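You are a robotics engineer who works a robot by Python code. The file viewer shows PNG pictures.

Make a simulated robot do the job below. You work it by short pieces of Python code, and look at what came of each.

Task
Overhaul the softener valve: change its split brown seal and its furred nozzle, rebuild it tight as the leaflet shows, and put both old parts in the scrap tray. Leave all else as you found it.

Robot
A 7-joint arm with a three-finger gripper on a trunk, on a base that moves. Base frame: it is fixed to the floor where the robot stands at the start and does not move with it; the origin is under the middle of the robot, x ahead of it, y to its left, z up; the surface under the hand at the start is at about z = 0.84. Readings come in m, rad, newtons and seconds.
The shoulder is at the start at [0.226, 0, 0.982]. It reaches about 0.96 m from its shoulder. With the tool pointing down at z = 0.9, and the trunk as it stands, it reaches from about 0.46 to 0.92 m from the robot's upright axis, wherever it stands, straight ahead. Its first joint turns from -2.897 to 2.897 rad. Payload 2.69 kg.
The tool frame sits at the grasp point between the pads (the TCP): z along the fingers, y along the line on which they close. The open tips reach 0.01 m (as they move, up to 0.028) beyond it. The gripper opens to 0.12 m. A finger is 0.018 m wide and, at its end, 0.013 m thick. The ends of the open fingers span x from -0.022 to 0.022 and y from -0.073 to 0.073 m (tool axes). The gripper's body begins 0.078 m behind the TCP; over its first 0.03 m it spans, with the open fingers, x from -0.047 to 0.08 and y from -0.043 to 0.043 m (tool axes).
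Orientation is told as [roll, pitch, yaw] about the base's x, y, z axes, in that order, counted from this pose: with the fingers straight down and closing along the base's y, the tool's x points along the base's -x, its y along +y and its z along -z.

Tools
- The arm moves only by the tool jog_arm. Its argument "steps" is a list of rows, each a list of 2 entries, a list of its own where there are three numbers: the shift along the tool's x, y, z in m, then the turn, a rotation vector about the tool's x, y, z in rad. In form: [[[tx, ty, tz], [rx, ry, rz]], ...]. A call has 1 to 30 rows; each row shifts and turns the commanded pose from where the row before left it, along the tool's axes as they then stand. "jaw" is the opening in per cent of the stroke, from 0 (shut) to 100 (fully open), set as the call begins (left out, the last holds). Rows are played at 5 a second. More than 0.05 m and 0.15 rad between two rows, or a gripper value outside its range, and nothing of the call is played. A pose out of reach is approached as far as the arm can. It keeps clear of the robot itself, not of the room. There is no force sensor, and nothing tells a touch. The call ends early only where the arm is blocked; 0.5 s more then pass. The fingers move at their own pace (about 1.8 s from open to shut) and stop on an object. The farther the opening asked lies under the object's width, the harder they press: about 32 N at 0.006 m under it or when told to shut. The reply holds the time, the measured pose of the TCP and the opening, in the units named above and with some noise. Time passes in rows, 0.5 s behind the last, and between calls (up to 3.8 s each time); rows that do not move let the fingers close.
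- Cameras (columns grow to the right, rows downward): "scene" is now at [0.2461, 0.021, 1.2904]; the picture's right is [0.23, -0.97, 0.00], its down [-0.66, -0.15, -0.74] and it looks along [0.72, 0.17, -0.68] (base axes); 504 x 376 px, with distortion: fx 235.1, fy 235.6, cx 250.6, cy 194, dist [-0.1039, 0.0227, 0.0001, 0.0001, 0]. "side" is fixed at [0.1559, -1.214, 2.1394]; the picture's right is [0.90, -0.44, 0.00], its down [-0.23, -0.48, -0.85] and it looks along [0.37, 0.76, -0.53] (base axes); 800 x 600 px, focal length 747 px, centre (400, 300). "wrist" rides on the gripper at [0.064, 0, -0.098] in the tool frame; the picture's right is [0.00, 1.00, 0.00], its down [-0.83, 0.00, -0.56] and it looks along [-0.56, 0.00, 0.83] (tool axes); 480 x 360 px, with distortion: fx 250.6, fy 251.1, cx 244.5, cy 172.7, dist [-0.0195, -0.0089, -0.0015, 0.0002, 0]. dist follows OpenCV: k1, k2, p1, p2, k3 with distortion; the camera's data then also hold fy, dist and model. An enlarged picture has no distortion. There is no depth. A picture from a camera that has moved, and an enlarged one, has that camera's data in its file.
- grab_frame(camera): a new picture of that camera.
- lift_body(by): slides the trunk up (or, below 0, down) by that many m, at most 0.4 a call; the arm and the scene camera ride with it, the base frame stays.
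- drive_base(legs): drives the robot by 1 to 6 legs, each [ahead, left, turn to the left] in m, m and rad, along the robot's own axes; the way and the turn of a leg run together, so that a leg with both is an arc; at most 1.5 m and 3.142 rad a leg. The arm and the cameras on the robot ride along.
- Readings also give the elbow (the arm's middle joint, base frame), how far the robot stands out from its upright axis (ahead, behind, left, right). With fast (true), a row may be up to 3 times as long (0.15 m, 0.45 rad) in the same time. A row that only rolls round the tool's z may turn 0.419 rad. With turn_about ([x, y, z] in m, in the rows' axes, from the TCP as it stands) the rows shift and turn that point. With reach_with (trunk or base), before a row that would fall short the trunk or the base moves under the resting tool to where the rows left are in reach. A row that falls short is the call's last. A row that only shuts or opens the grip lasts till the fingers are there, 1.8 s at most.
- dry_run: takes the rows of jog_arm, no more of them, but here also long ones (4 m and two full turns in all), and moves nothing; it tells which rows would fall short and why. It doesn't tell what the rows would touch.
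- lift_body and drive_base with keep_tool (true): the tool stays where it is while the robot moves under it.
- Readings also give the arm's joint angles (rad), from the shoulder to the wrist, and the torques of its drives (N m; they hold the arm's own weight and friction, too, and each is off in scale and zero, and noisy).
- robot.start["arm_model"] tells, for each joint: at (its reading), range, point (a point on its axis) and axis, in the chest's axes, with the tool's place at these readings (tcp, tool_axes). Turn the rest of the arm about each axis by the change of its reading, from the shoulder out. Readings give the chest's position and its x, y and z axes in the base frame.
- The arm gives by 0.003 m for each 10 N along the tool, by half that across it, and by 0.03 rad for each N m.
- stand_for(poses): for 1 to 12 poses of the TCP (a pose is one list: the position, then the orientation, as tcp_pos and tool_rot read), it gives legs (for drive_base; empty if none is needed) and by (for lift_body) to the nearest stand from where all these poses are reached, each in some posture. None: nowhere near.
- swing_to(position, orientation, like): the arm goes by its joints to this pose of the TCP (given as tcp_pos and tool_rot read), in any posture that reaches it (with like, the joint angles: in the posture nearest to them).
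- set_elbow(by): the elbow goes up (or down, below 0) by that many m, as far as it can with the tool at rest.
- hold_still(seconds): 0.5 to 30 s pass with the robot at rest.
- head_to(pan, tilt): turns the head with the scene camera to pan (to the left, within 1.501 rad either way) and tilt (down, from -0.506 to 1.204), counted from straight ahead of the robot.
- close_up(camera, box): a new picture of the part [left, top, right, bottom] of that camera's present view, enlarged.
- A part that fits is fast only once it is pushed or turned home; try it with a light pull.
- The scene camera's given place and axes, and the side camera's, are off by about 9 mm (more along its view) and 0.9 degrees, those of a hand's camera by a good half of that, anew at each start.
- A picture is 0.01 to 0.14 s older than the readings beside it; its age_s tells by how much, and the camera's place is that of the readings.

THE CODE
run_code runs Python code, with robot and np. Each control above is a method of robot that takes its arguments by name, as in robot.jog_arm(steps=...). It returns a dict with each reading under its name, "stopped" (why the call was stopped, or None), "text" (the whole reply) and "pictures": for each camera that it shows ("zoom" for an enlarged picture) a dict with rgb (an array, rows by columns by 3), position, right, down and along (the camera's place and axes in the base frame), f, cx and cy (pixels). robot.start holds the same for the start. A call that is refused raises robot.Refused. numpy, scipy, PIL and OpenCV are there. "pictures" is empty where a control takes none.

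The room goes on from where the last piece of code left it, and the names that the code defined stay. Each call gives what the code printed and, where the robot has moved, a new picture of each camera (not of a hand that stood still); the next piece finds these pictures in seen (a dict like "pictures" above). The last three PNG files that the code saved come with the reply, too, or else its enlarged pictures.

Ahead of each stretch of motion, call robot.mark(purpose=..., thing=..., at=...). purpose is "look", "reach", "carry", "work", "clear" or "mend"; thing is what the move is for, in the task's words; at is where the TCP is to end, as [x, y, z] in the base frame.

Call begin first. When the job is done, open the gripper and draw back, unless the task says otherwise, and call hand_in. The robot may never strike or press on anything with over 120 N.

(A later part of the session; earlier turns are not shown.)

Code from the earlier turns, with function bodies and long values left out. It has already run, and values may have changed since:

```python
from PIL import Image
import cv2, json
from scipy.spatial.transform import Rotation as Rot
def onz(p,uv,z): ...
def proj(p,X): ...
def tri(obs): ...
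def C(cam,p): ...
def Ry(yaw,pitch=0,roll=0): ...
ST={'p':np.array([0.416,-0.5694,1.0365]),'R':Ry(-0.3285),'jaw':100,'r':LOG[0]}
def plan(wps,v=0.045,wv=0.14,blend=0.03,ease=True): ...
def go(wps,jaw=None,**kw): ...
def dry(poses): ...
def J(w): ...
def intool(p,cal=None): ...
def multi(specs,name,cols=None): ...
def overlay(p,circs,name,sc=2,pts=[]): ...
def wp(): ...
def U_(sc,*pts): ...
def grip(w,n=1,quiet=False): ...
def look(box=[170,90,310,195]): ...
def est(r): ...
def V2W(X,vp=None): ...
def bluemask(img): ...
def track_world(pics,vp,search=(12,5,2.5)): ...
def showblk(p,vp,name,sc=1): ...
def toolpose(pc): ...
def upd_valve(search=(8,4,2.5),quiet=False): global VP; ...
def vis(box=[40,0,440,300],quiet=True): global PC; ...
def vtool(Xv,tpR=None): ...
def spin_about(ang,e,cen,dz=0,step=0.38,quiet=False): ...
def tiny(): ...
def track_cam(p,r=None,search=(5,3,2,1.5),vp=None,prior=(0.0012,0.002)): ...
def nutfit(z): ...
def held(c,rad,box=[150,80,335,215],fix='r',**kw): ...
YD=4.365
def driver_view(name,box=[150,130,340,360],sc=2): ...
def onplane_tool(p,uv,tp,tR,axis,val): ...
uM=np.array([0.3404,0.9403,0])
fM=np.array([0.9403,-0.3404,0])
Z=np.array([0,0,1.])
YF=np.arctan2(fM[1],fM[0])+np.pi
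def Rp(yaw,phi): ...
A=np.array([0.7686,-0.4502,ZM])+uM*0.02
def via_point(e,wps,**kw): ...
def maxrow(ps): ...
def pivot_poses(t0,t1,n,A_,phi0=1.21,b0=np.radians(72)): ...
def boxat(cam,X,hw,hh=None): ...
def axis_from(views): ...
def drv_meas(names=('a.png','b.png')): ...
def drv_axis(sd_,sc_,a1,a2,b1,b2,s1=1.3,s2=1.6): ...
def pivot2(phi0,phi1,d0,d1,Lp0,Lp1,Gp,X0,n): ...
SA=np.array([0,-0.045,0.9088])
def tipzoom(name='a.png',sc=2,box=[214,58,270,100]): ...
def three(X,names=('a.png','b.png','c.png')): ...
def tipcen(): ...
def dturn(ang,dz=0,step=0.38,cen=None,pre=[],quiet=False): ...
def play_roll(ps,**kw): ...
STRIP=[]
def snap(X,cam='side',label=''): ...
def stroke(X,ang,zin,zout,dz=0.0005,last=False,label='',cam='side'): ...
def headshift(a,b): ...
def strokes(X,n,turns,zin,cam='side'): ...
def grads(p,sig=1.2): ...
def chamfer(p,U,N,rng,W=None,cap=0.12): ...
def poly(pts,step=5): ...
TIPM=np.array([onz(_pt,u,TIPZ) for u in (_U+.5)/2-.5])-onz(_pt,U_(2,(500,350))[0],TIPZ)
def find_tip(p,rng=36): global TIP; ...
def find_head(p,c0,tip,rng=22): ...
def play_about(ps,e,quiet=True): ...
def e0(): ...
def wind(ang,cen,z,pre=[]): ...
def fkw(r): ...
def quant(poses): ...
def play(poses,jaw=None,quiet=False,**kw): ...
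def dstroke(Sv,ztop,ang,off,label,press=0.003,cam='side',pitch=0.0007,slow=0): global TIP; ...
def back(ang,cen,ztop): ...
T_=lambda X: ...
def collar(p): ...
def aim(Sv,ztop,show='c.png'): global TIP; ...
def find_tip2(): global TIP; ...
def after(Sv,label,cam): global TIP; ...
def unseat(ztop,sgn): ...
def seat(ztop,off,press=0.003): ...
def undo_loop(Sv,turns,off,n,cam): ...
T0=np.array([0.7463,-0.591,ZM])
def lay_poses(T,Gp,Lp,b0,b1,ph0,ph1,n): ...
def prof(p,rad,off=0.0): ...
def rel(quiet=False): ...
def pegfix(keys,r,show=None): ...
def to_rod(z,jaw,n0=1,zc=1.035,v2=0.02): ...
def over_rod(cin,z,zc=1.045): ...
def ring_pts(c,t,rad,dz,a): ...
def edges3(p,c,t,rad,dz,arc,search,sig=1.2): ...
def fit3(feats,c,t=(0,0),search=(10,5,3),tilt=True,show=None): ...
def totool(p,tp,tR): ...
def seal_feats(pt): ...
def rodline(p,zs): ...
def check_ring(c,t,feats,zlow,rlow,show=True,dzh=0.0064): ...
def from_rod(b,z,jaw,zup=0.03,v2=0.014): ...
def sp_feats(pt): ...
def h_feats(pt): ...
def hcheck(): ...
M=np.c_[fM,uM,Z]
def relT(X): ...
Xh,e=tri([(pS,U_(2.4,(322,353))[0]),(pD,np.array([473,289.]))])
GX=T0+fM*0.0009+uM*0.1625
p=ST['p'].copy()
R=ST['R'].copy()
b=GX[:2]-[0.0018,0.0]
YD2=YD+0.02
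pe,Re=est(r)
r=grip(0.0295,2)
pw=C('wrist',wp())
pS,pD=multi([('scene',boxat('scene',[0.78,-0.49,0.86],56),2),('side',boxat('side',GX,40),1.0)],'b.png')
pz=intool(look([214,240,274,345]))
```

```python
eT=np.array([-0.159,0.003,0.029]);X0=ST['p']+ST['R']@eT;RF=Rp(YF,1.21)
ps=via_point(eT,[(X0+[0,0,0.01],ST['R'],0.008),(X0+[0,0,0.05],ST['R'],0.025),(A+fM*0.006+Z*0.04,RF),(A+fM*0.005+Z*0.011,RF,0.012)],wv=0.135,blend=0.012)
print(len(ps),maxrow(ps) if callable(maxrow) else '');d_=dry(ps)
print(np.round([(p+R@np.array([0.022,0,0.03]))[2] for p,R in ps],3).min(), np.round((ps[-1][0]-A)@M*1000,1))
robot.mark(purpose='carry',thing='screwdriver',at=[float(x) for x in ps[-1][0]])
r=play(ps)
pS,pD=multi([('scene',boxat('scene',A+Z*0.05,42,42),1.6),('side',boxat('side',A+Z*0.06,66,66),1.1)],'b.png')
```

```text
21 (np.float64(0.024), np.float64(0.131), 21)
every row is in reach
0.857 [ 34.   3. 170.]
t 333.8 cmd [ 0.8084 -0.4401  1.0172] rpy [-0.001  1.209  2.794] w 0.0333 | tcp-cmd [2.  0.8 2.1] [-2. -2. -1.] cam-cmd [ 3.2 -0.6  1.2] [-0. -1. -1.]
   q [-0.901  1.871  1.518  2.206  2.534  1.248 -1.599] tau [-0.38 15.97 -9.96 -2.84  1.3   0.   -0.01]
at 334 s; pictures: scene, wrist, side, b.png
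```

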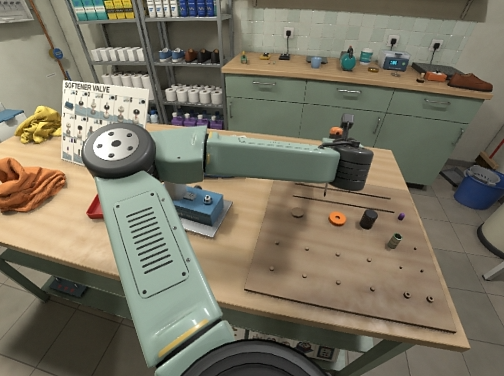

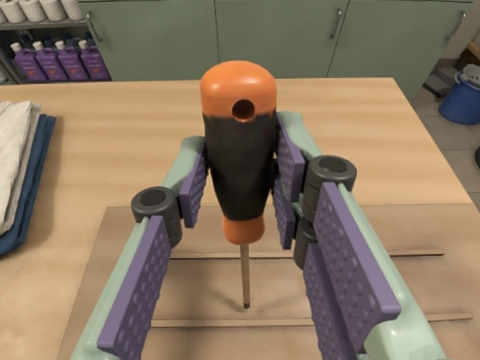

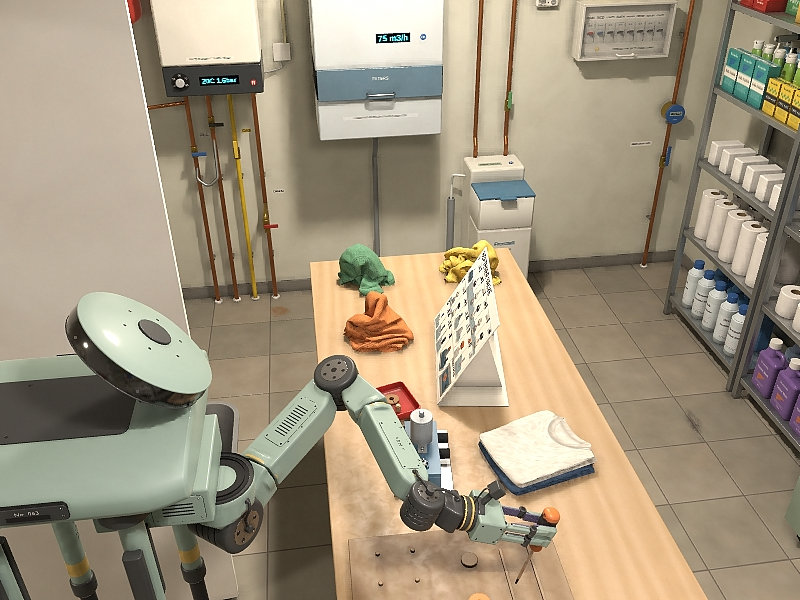

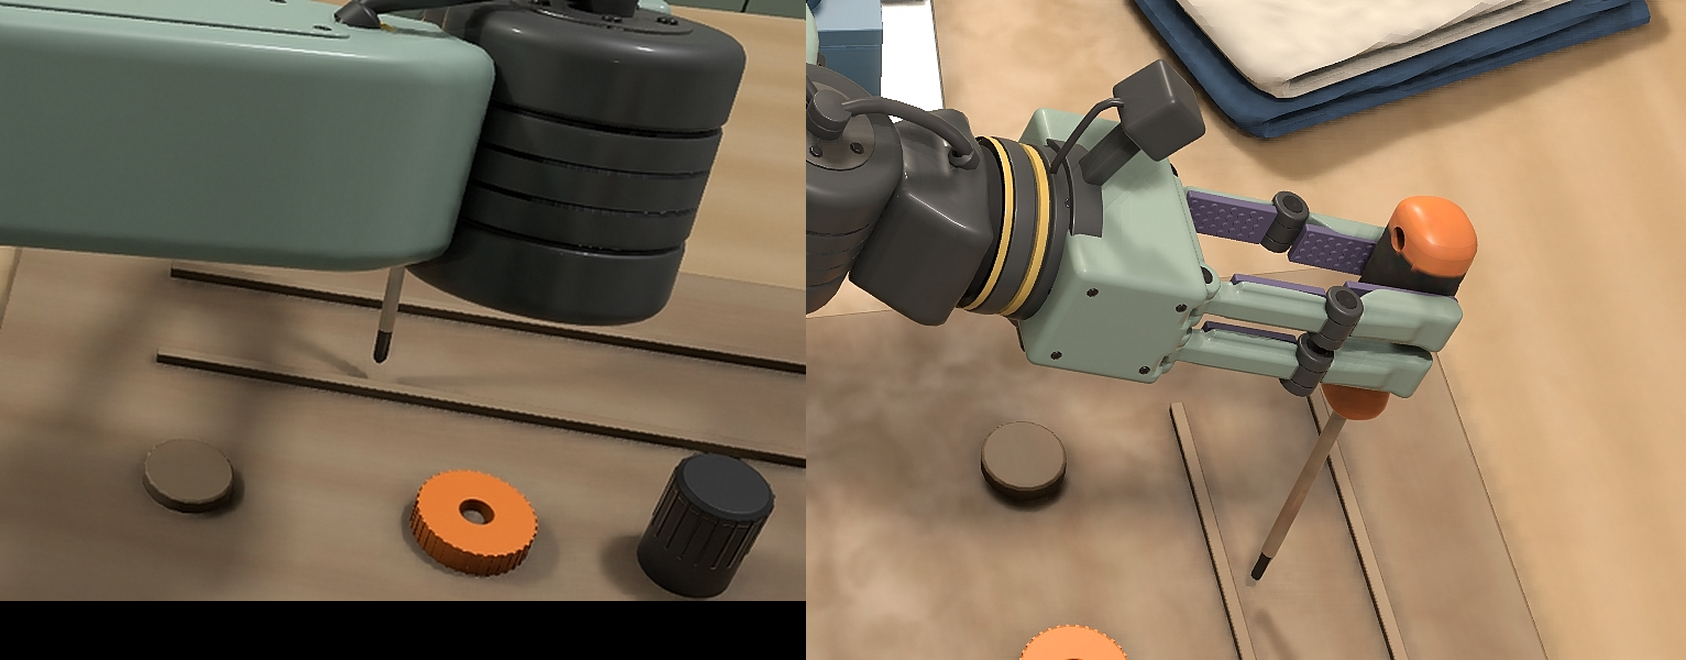

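```python
def relA(X): return np.round((np.array(X)-A)@M*1000,1)
Xt,e=tri([(C('scene',pS),U_(1.6,(381,363))[0]),(C('side',pD),U_(1.1,(1254-806,580))[0])]);print(relA(Xt),e)
pe,Re=est(r);eT=Re.T@(Xt-pe);print('tip in tool',eT*1000,'bias',relA(pe)-relA(ST['p']))
tiny()
```

```text
[ 6.4 -2.3 10.9] [0.0002, 0.0002]
tip in tool [-161.0915    6.3606   28.4941] bias [2.4 1.  1.7]
at 334 s; pictures: z.png
```

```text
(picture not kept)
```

```python
robot.mark(purpose='work',thing='screwdriver',at=[0.776,-0.435,1.016])
G0=np.array([0,0,0.0225]);Gw=ST['p']+ST['R']@G0;Xc=ST['p']+ST['R']@eT;dv=Xc-Gw;dv-=uM*(dv@uM);Lp=np.linalg.norm(dv);d0=dv/Lp
XC=A+fM*(0.0015-0.0022)+uM*((Gw-A)@uM)+Z*(-0.0025)   # commanded corner, less the arm's bias, 1 mm of press
dd=lambda de:-(np.cos(de)*Z+np.sin(de)*fM)
de0=np.arctan2(-d0@fM,-d0[2]);print(Lp,np.degrees(de0))
first=XC-d0*Lp-ST['R']@G0
ps=plan([(first+fM*0.003+Z*0.003,ST['R'],0.005),(first,ST['R'],0.004)],ease=False,blend=0)+pivot2(1.21,0.42,d0,dd(np.radians(6.5)),Lp,Lp-0.002,G0,XC,8)
print(maxrow(ps));r=play(ps)
pS,pD=multi([('scene',boxat('scene',A+Z*0.06,42,42),1.6),('side',boxat('side',A+Z*0.09,66,66),1.3)],'b.png')
```

```text
0.16120345958721416 18.585695247272326
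(np.float64(0.005), np.float64(0.099), 11)
t 336.5 cmd [ 0.784  -0.4313  1.0234] rpy [-0.     0.42   2.795] w 0.0319 | tcp-cmd [-0.  -1.2  5. ] [-8. -3. -6.] cam-cmd [ 1.3 -1.   4.4] [-7. -5. -5.]
   q [-0.75   1.932  1.319  1.733  1.531  1.517 -1.019] tau [-0.68 14.9  -6.27 -2.02 -0.35  0.21 -0.03]
at 336 s; pictures: scene, wrist, side, b.png
```

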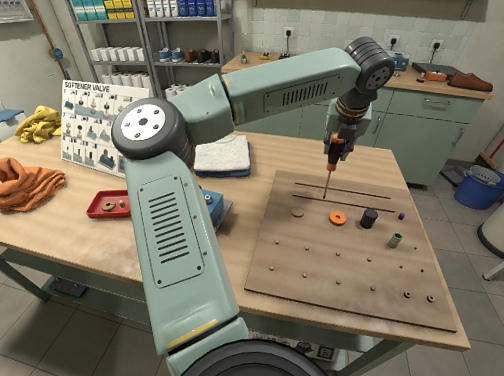

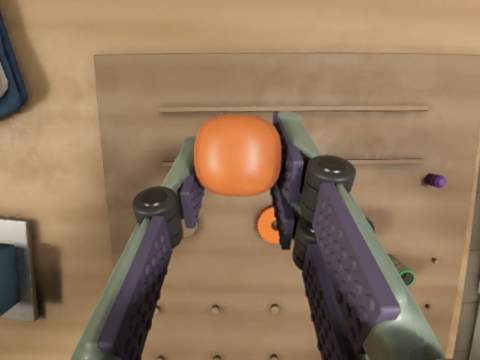

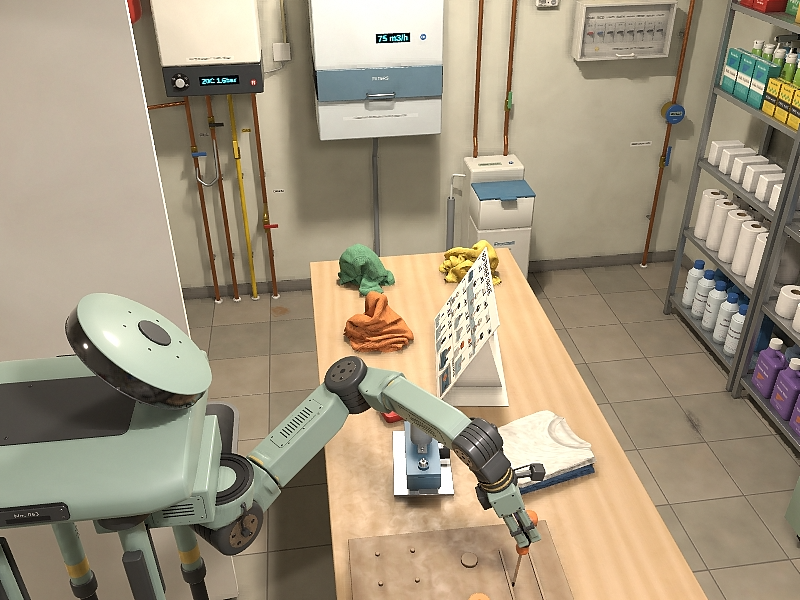

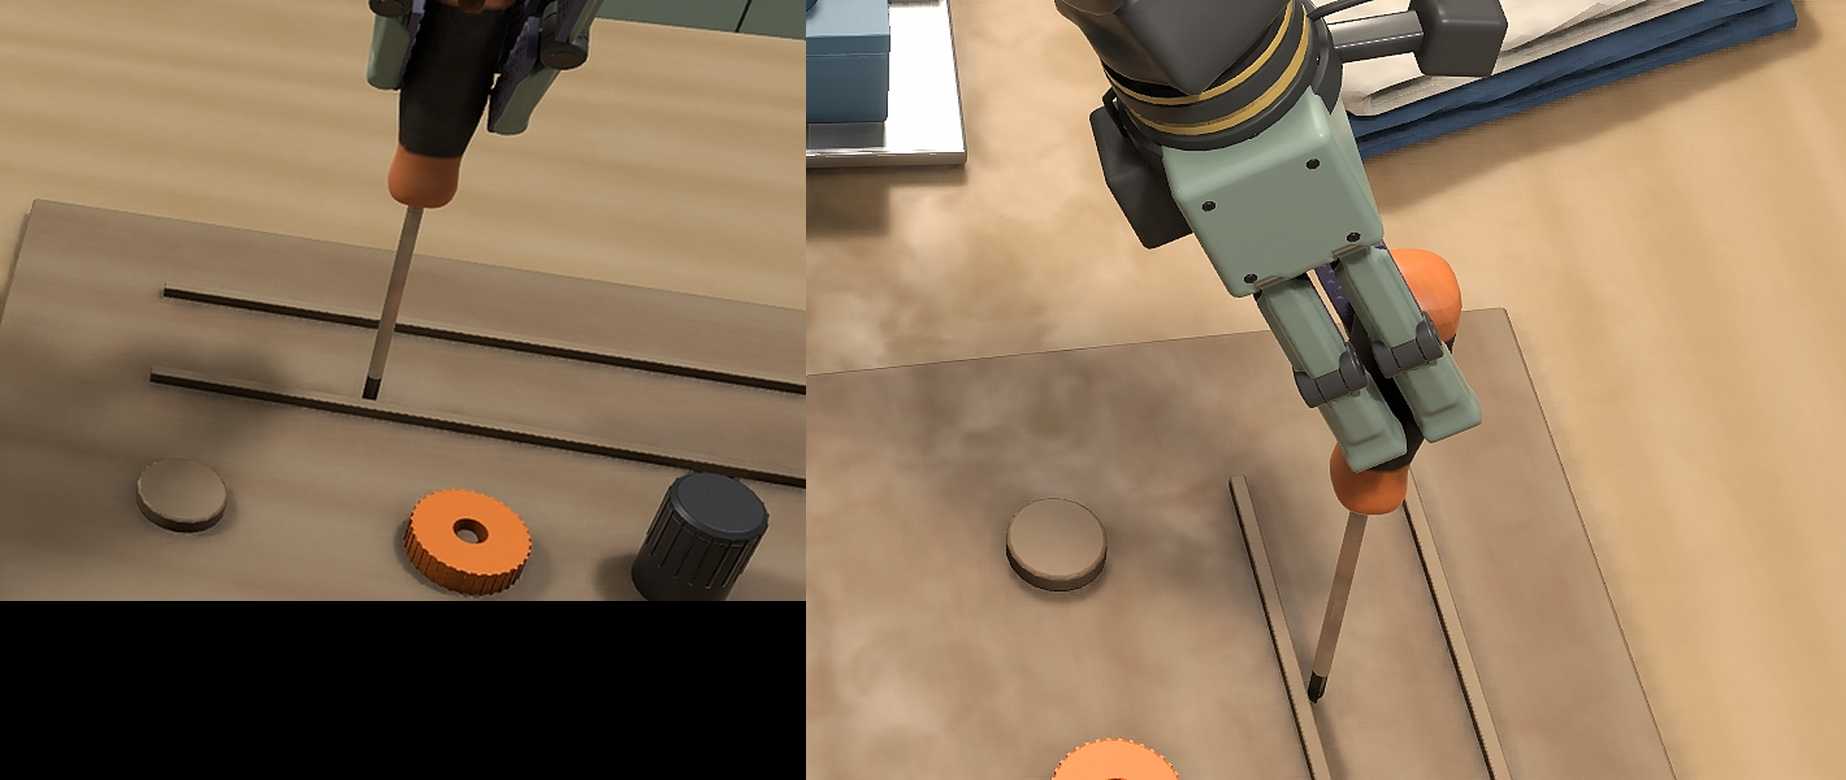

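```python
X0,d,t_,dt=drv_axis(C('side',pD),C('scene',pS),(1359-806,516),(1319-806,676),(415,208),(373,379))
for Lq in (0.158,0.163): print(Lq,(t_-dt*Lq)*1000)
tiny()
```

```text
joint [11.4077 -0.3429 96.9748] [0.0023, 0.0023] foot [ 1.5502 -0.8105  0.    ] dir [-0.1036 -0.0196 -0.9944]
tip in tool [-81.6468   2.0193 161.6294] dir [-0.5057  0.0144  0.8626] angle 30.38006859797386 crosses x=0 at [ 0.     -0.3019 22.3548] len 0.16145903426485064
0.158 [-1.7492 -0.2522 25.3385]
0.163 [ 0.7792 -0.3241 21.0255]
at 336 s; pictures: z.png
```

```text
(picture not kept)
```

```python
XC1=XC+fM*0.001-uM*0.0005;XC2=XC+fM*0.002-uM*0.001
ps=pivot2(0.42,0.12,dd(np.radians(6.5)),dd(np.radians(2)),Lp-0.002,Lp-0.006,G0,XC1,3)+pivot2(0.12,0.0,dd(np.radians(2)),dd(0),Lp-0.006,Lp-0.018,G0,XC2,4)
print(maxrow(ps),relA(ps[-1][0]));r=play(ps);print(relA(est(r)[0]))
pS,pD=multi([('scene',boxat('scene',A+Z*0.06,42,42),1.6),('side',boxat('side',A+Z*0.09,66,66),1.3)],'b.png')
Image.fromarray(look([180,30,310,190])['rgb']).resize((960,720),Image.LANCZOS).save('a.png')
```

```text
(np.float64(0.003), np.float64(0.1), 7) [  1.3   2.  163.2]
t 338.3 cmd [ 0.7773 -0.4299  1.0105] rpy [-0.    -0.     2.795] w 0.0314 | tcp-cmd [-1.7  1.1 10.6] [-3. -5. -6.] cam-cmd [-0.   0.7  9.7] [-4. -6. -7.]
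   q [-0.555  1.918  1.391  1.347  1.265  1.81  -0.836] tau [-0.05 12.7  -3.28 -1.45 -0.4  -0.24 -0.1 ]
[  0.2   2.6 173.4]
at 338 s; pictures: scene, wrist, side, b.png, a.png
```

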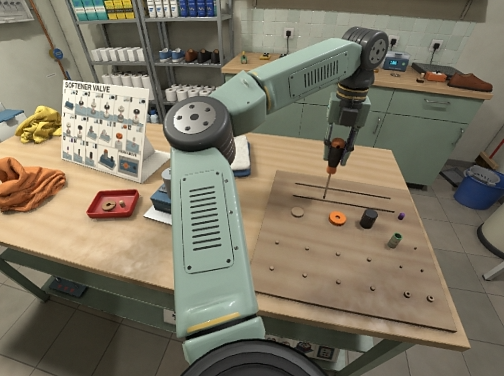

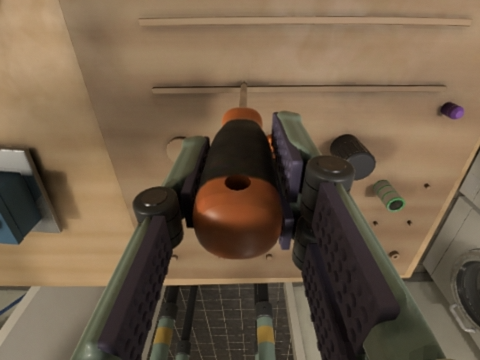

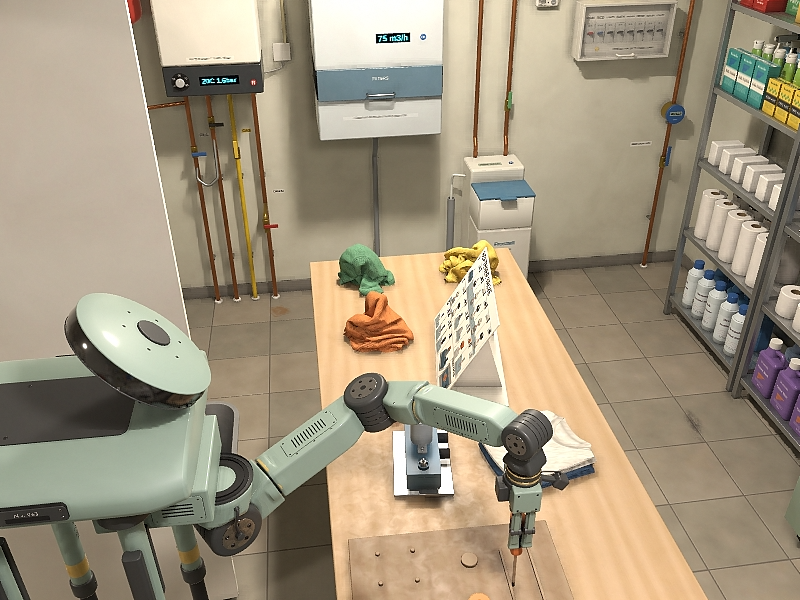

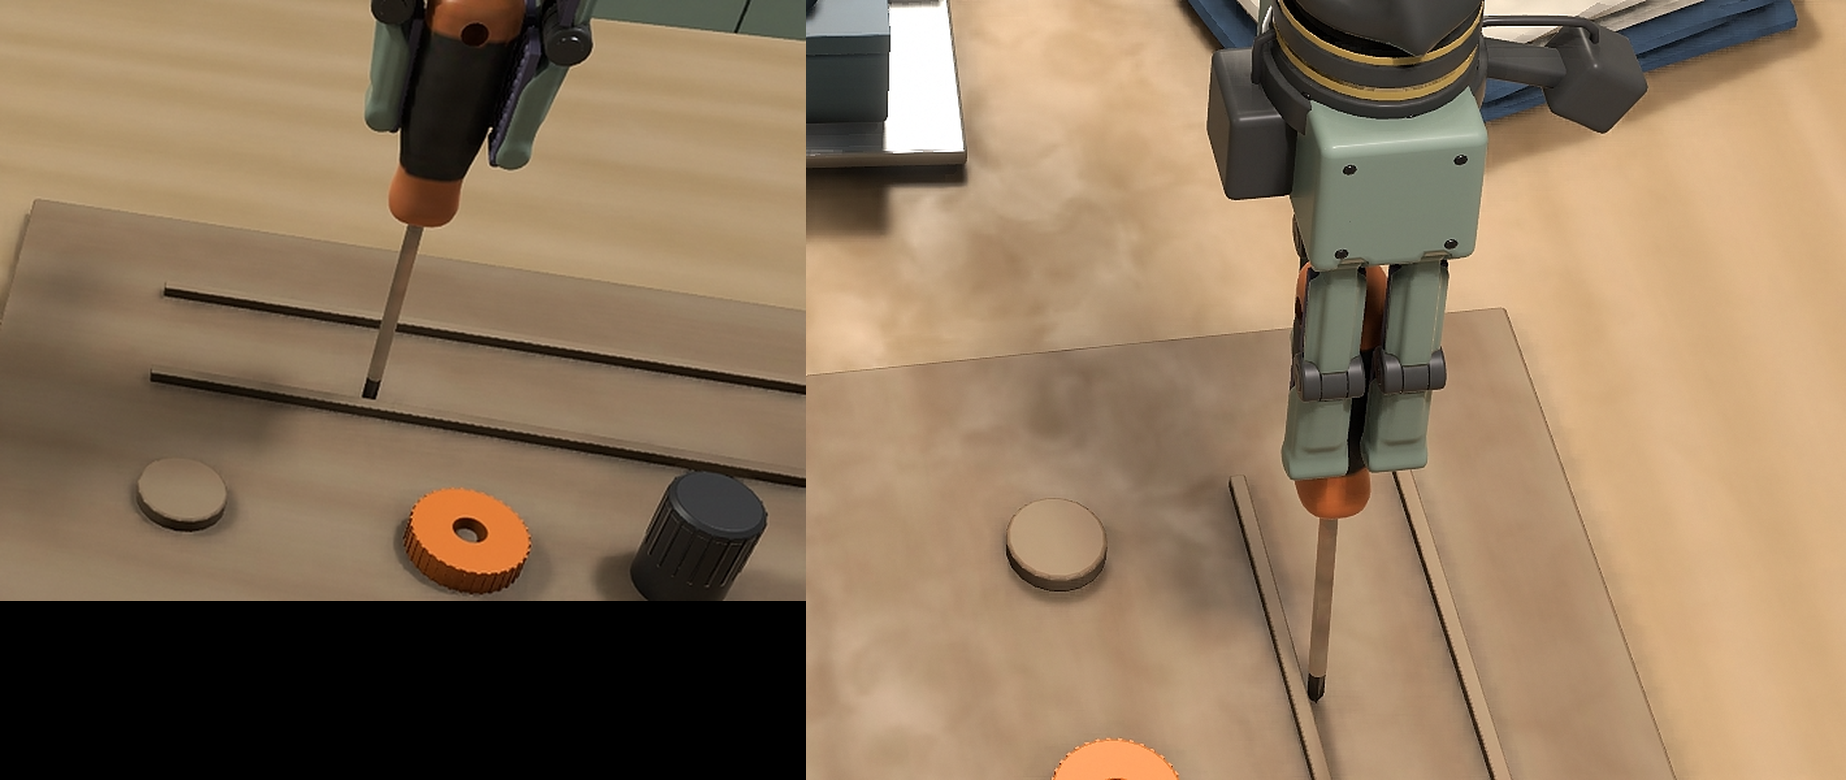

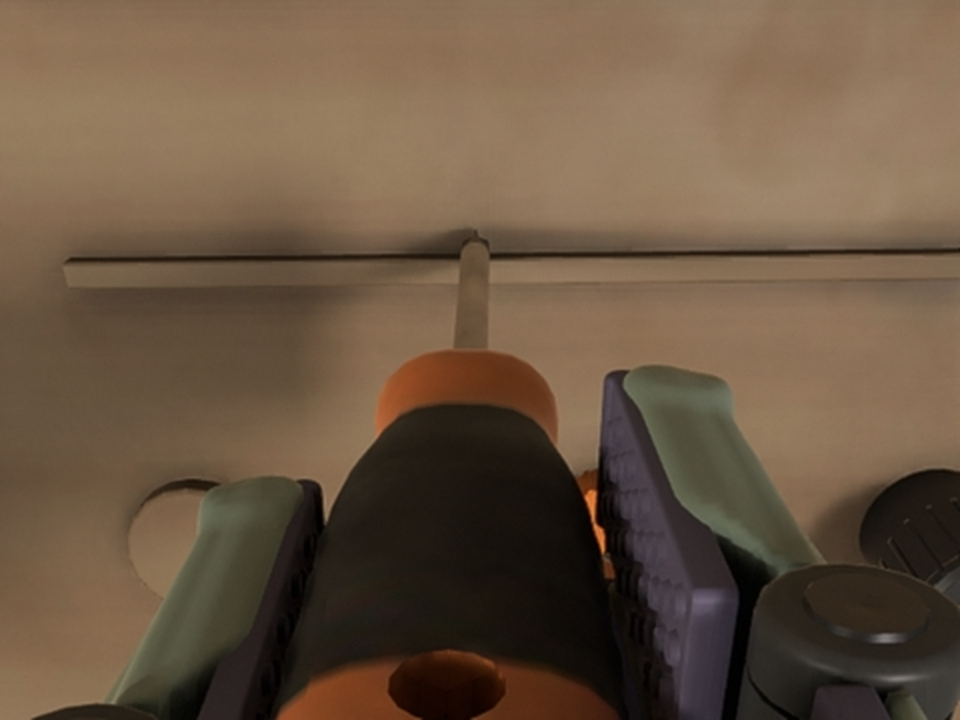

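```python
X0,d,t_,dt=drv_axis(C('side',pD),C('scene',pS),(1328-806,519),(1317-806,676),(415,226),(373,379))
for Lq in (0.158,0.18): print(Lq,(t_-dt*Lq)*1000)
pw=intool(look([219,45,267,81]));Image.fromarray(pw['rgb']).resize((960,720),Image.LANCZOS).save('a.png')
print('collar',collar(look([195,60,291,132]))*1000)
```

```text
joint [ 0.7851 -0.3511 96.3568] [0.0019, 0.0019] foot [ 2.5917 -0.7696  0.    ] dir [ 0.0218 -0.0175 -0.9996]
tip in tool [  1.327    3.1571 173.4458] dir [0.0154 0.0163 0.9997] angle -0.8826276042042484 crosses x=0 at [ 0.      1.7484 87.3072] len 0.08616032341839208
0.158 [-1.1065  0.5739 15.4857]
0.18 [-1.4453  0.2142 -6.5088]
collar [10.1976  0.4046 68.    ]
at 338 s; pictures: a.png
```

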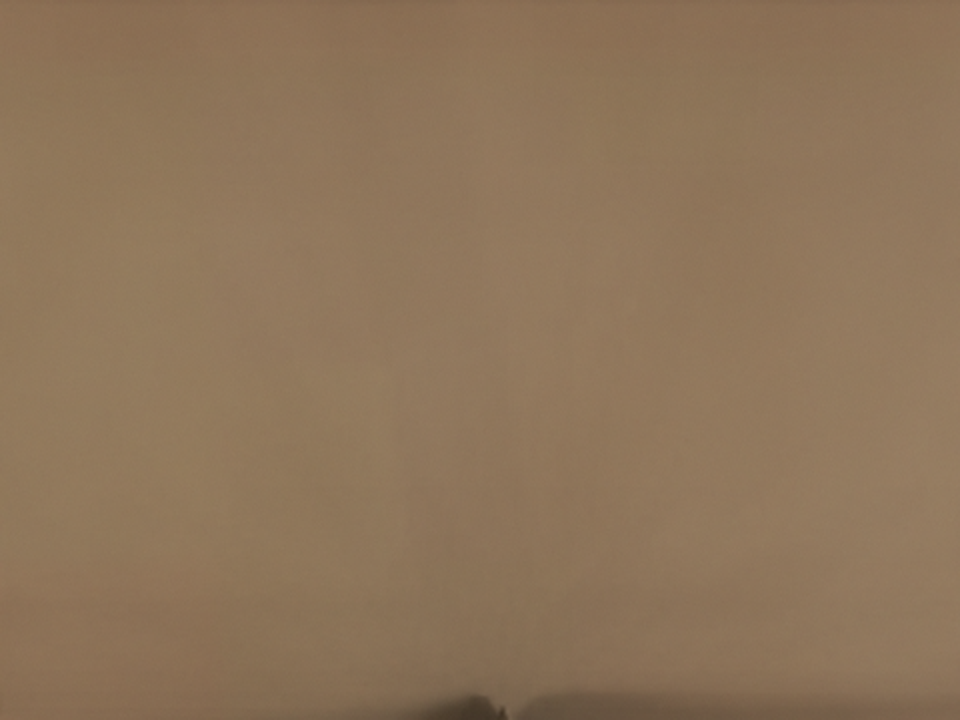

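```python
p=ST['p'].copy();R=ST['R'].copy()
r=play([(p+fM*0.001-uM*0.0008-Z*0.003,R),(p+fM*0.0018-uM*0.0016-Z*0.0055,R),(p+fM*0.0018-uM*0.0016-Z*0.0055,R),(p+fM*0.0008-uM*0.002+Z*0.0,R),(p+fM*0.0005-uM*0.002+Z*0.003,R)]);print(relA(est(r)[0]))
r=grip(0.0,1);print(relA(est(r)[0]))
pS,pD=multi([('scene',boxat('scene',A+Z*0.06,42,42),1.6),('side',boxat('side',A+Z*0.09,66,66),1.3)],'b.png')
pw=intool(look([219,66,267,102]));Image.fromarray(pw['rgb']).resize((960,720),Image.LANCZOS).save('a.png')
print('collar',collar(look([195,60,291,132]))*1000)
```

```text
t 339.6 cmd [ 0.7771 -0.432   1.0135] rpy [-0.    -0.     2.795] w 0.0314 | tcp-cmd [-0.2 -0.   2.3] [-4.  2.  1.] cam-cmd [1.6 0.4 2. ] [-2.  4. -0.]
   q [-0.553  1.913  1.396  1.347  1.264  1.805 -0.843] tau [-0.54 20.96 -8.41 -2.49 -0.18 -0.18 -0.02]
[  2.4   0.4 168.4]
t 340.2 cmd [ 0.7771 -0.432   1.0135] rpy [-0.    -0.     2.795] w 0.0314 | tcp-cmd [-0.1  1.4  0.6] [-3.  4.  1.] cam-cmd [2.6 0.2 1.9] [-3.  6.  1.]
   q [-0.55   1.911  1.398  1.342  1.264  1.806 -0.84 ] tau [-0.09 21.08 -8.44 -2.23 -0.21 -0.24 -0.07]
[  2.7   1.2 167.5]
collar [ 7.9383 -0.5134 68.    ]
at 340 s; pictures: scene, wrist, side, b.png, a.png
```

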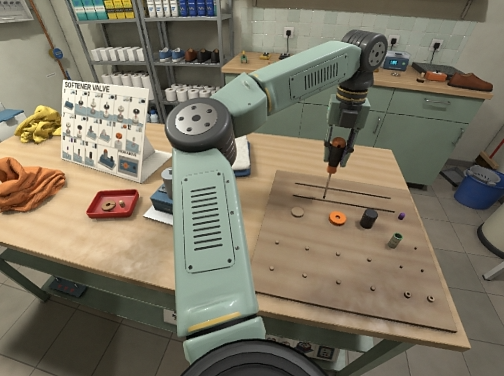

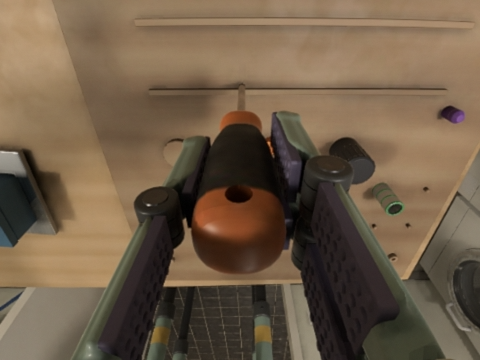

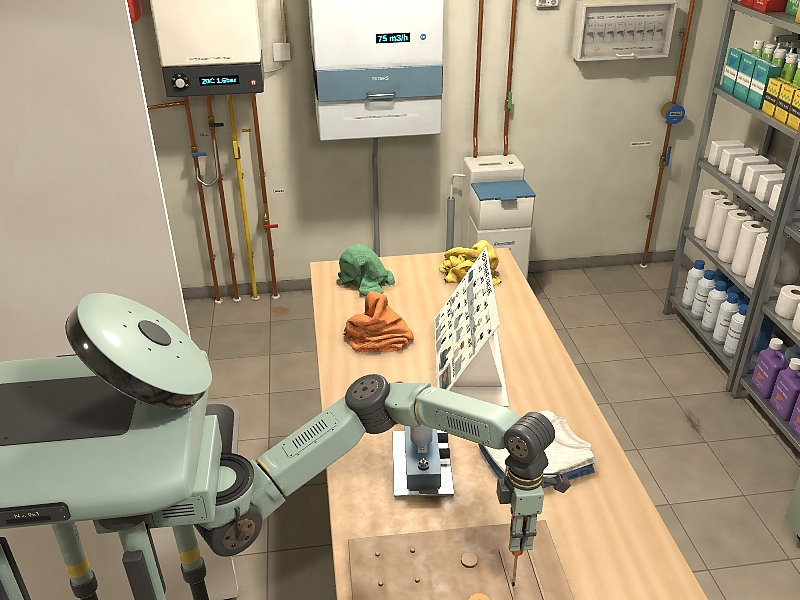

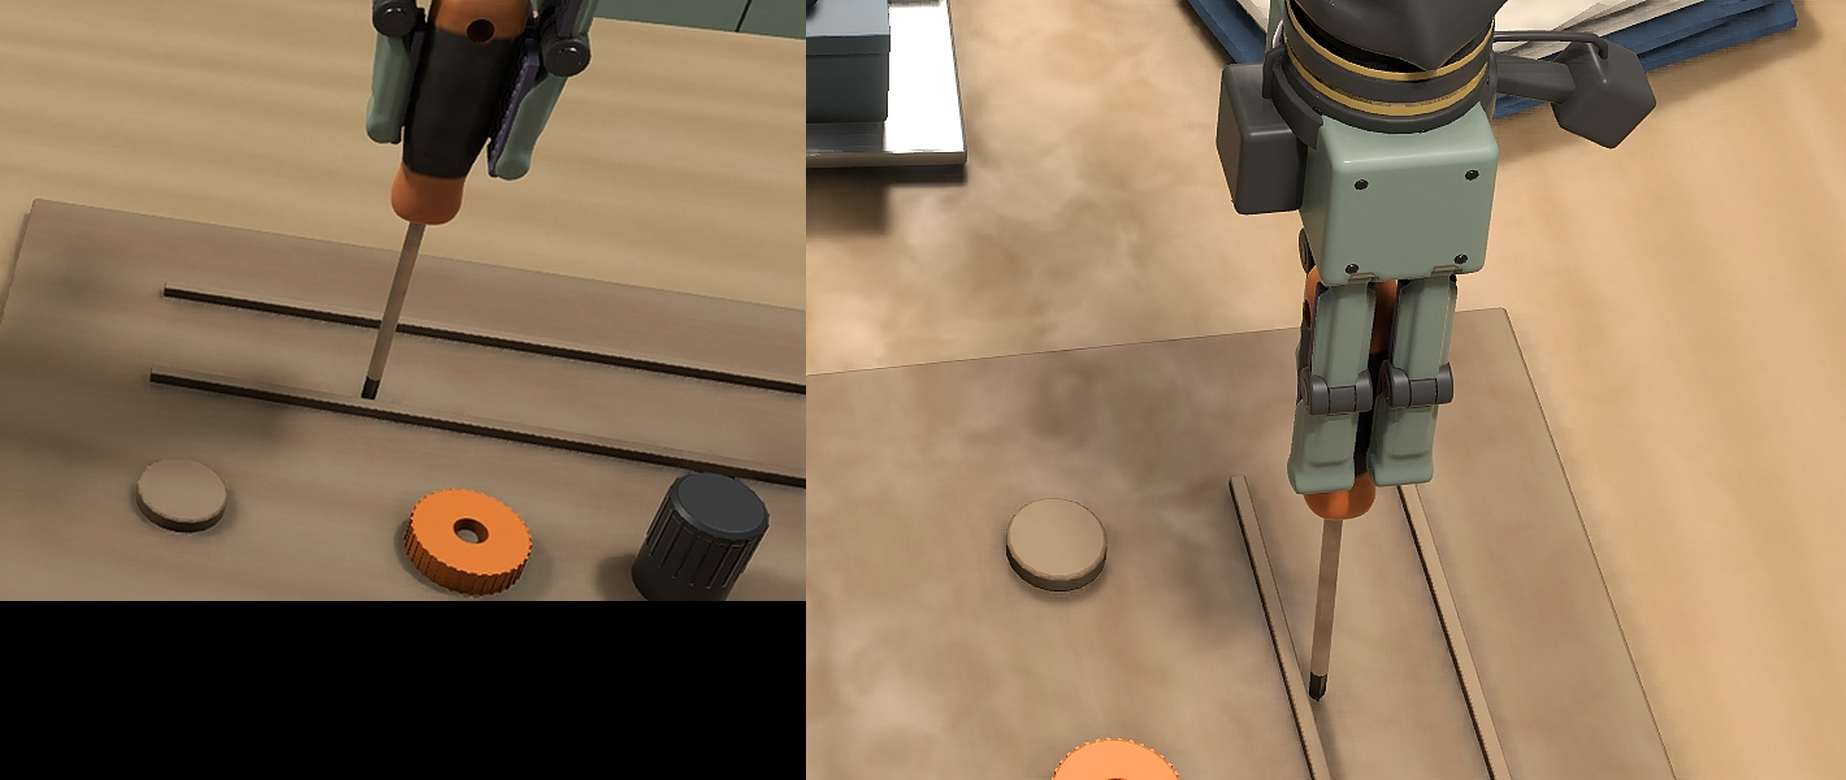

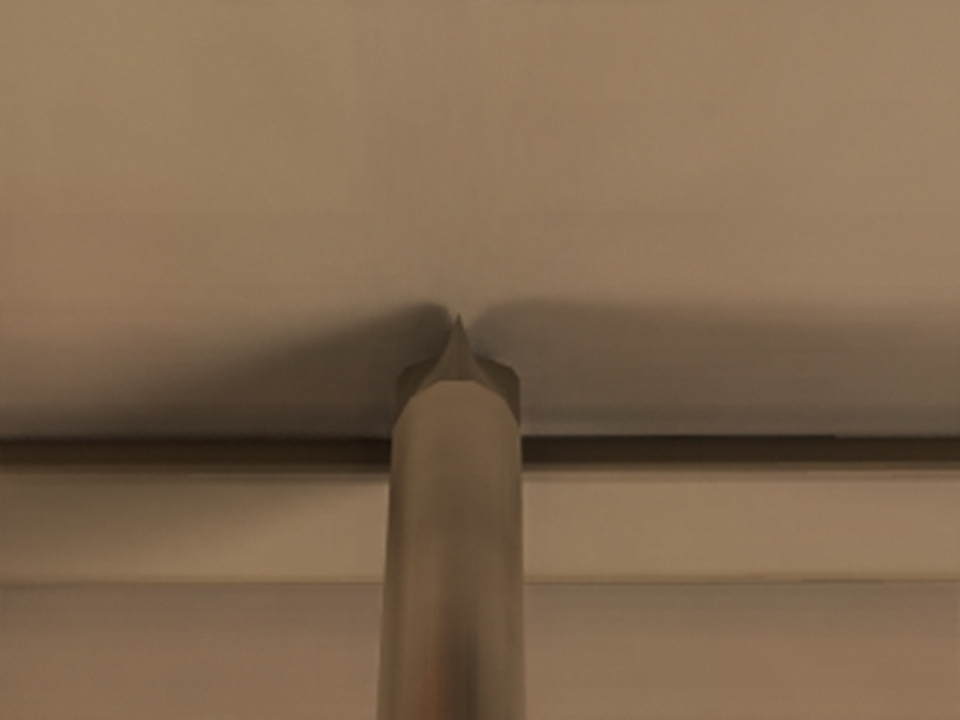

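```python
TIPZ=0.1677
p=look([219,66,267,102]);pt=intool(p)
TIP=onz(pt,U_(2,(459,360))[0],TIPZ);print('guess',TIP*1000)
t,s1,s1b=find_tip(p,rng=24);print(t*1000,s1,s1b);TIP=t
cl=collar(look([195,60,291,132]));COLREF=(cl[0],TIP[0]);print(COLREF)
im=overlay(pt,[],None,2,pts=[t])
for u in proj(pt,t+TIPM): cv2.circle(im,(int(u[0]*2),int(u[1]*2)),1,(255,255,0),-1)
Image.fromarray(im).save('a.png')
X0,d,t_,dt=drv_axis(C('side',pD),C('scene',pS),(1334-806,521),(1319-806,675),(417,224),(372,378))
for Lq in (0.158,0.18): print(Lq,(t_-dt*Lq)*1000)
```

```text
guess [  0.6156   0.552  167.7   ]
[  1.4023   0.5075 167.7   ] 0.84 0.54
(np.float64(0.007938580550068075), np.float64(0.0014023091020050477))
joint [ 2.7251 -0.9486 95.883 ] [0.0019, 0.0019] foot [3.2917 0.1034 0.    ] dir [ 0.0081 -0.0028 -1.    ]
tip in tool [  1.2499   0.3691 167.5082] dir [ 0.0121 -0.0014  0.9999] angle -0.6933955573863485 crosses x=0 at [ 0.      0.5128 64.2292] len 0.1032866516324051
0.158 [-0.6621  0.589   9.52  ]
0.18 [ -0.9284   0.6196 -12.4784]
at 340 s; pictures: a.png
```

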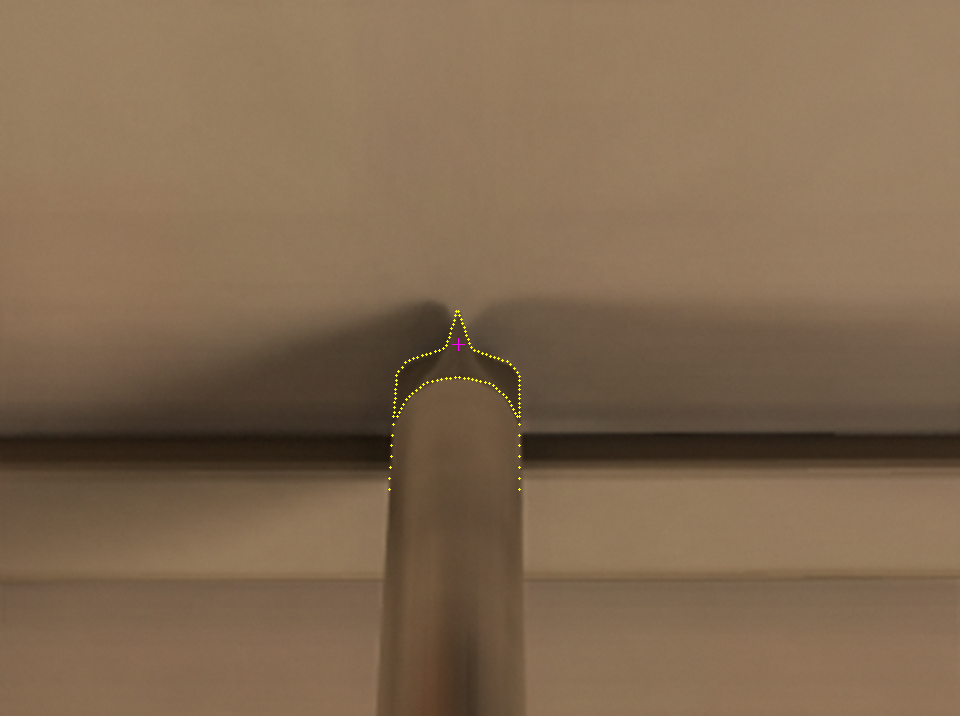

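```python
robot.mark(purpose='carry',thing='screwdriver to the right-hand screw',at=[0.769,-0.05,1.085])
YA0=3.78;X0=ST['p']+ST['R']@TIP;cA=V2W(SA)[:2]+[-0.0024,0.0008]
ps=via_point(TIP,[(X0+[0.001,0,0.012],ST['R'],0.008),(X0+[0.002,0.01,0.06],ST['R'],0.03),(np.r_[cA+[0.008,-0.10],0.934],Ry(YA0)),(np.r_[cA,0.928],Ry(YA0),0.03),(np.r_[cA,0.9175],Ry(YA0),0.008)],blend=0.02)
print(maxrow(ps));_=dry(ps);r=play(ps)
off,ok=aim(SA,0.9116,show='a.png');print(off*1000,ok)
pS,pD=multi([('scene',boxat('scene',V2W(SA)+Z*0.008,21),1.6),('side',boxat('side',V2W(SA)+Z*0.008,20),1.0)],'b.png')
```

```text
(np.float64(0.038), np.float64(0.138), 16)
every row is in reach
t 343.7 cmd [ 0.7662 -0.0503  1.0852] rpy [-0.     0.    -2.503] w 0.0314 | tcp-cmd [2.6 1.  1.3] [-4. -3.  0.] cam-cmd [0.1 1.8 2. ] [-6. -3. -1.]
   q [-1.386  1.977  1.225  1.489  1.166  1.915 -1.215] tau [-0.85 18.37 -8.21 -3.1  -0.26 -0.21 -0.04]
   tip [1.4 0.6] 0.88 0.72 (collar says 1.7) recess [1.4 0.5] 0.93 0.71 block says [1.6 0.5]
[ 0.034  -0.1     7.5233] True
at 344 s; pictures: scene, wrist, side, a.png, b.png
```

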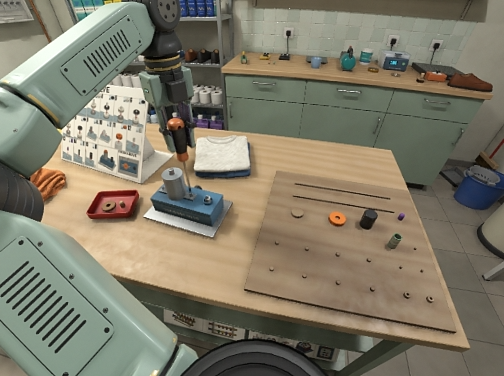

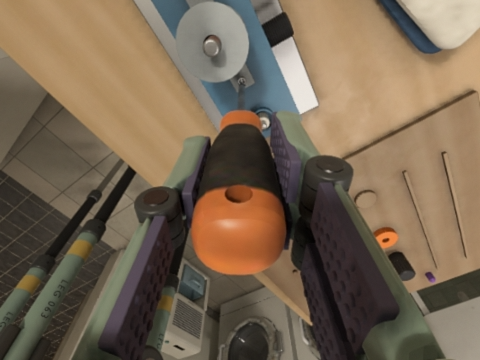

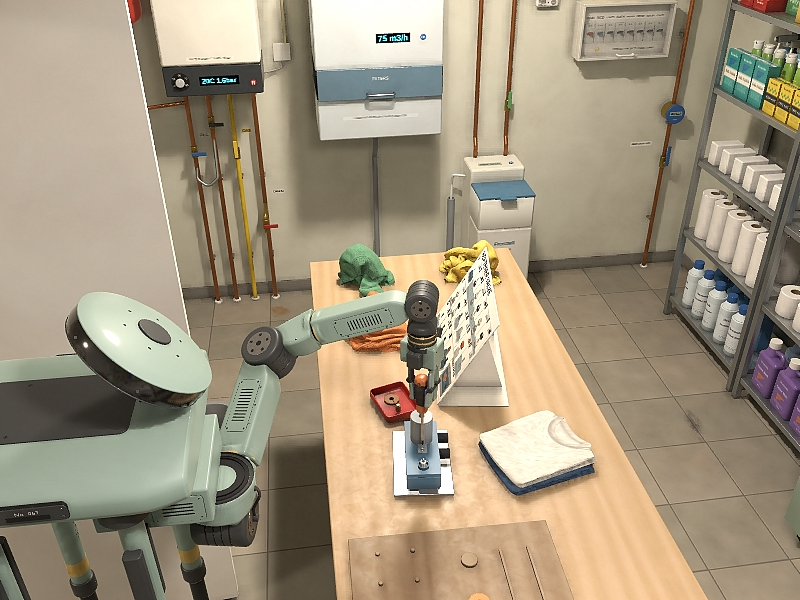

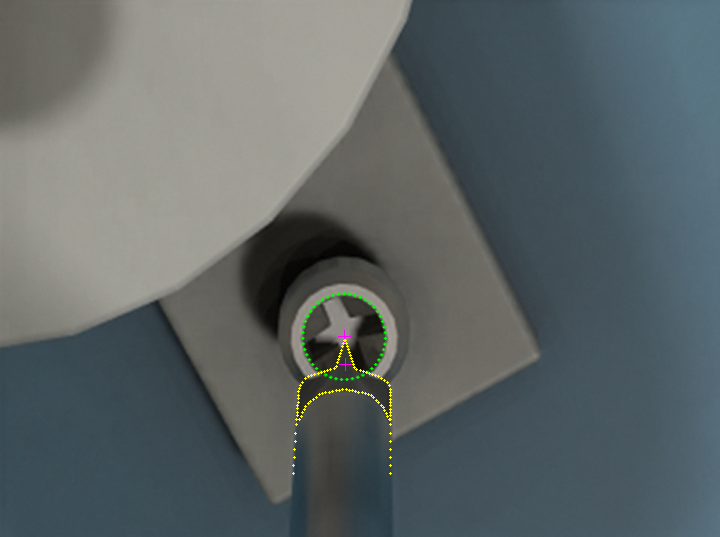

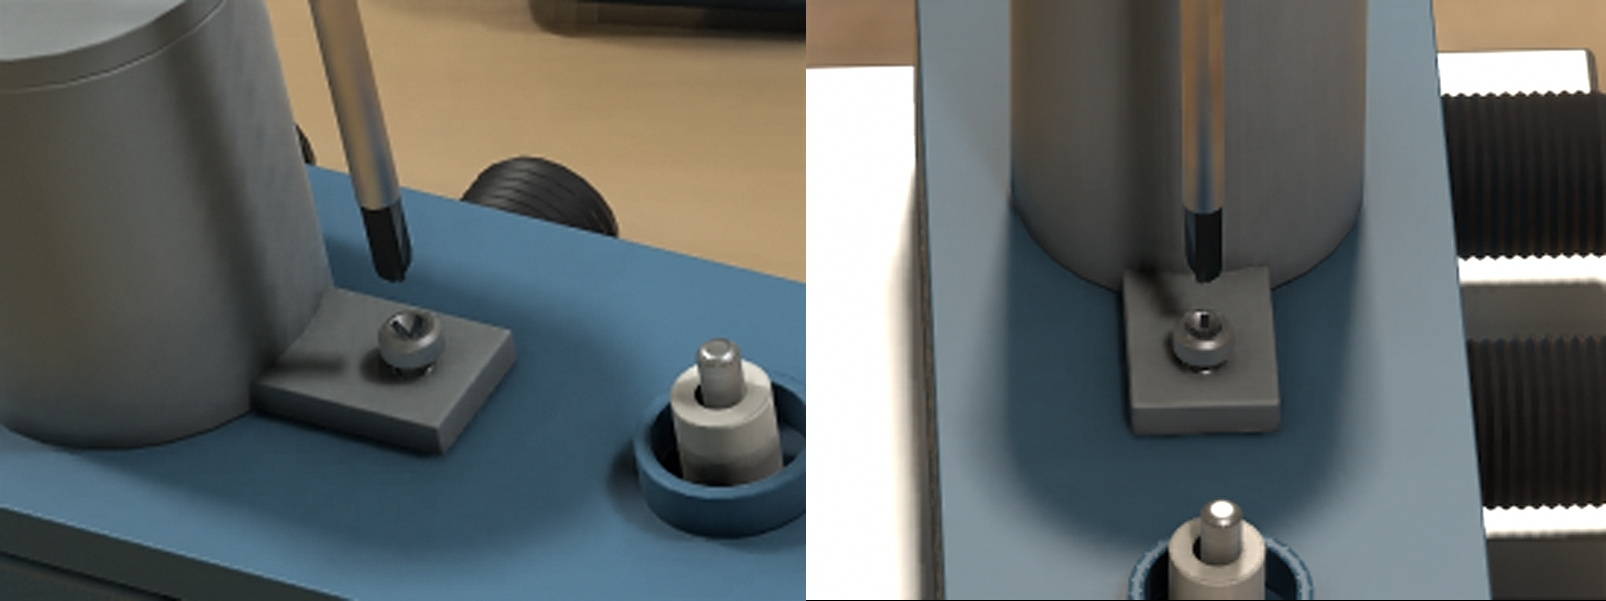

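```python
robot.mark(purpose='work',thing='right-hand screw',at=[0.769,-0.05,1.076])
def seat2(ztop,off,dyaw=0,press=0.003):
    R0=ST['R'];R_=R0@Rot.from_rotvec([0,0,-dyaw]).as_matrix();c=ST['p']+R0@(e0()+np.r_[off[:2],0]);xy=(c-R_@e0())[:2];zin=ztop-0.0041+TIPZ-press
    return [(np.r_[xy,ST['p'][2]-0.0008],R_),(np.r_[xy,ztop+TIPZ-0.002],R_),(np.r_[xy,zin],R_)]
def headpic(Sv,cam):
    return C(cam,robot.close_up(camera=cam,box=boxat(cam,V2W(Sv),20 if cam=='side' else 21))['pictures']['zoom'])
STRIP.clear();snap(V2W(SA)+Z*0.003,'side','0');HA0=[headpic(SA,'side'),headpic(SA,'scene')]
ang=(YA0+0.33)-(-0.1)
r=play(dturn(-ang,dz=-0.0005,pre=seat2(0.9116,off,0.33)),quiet=True);turns=ang/2/np.pi;cen=tipcen()
mis=after(SA,'%.2f'%turns,'side')
_=three(V2W(SA)+Z*0.003)
```

```text
0.67 z 1.074 dz 2.2 tau [-0.21 16.88 -6.17 -2.17 -0.36  0.44  0.  ] q7 2.641 lag -0.002 tip [1.6 0.5] 0.76 col 0.8 recess-tip [-0.3 -0.1] 0.84
at 347 s; pictures: scene, wrist, side, b.png, a.png
```

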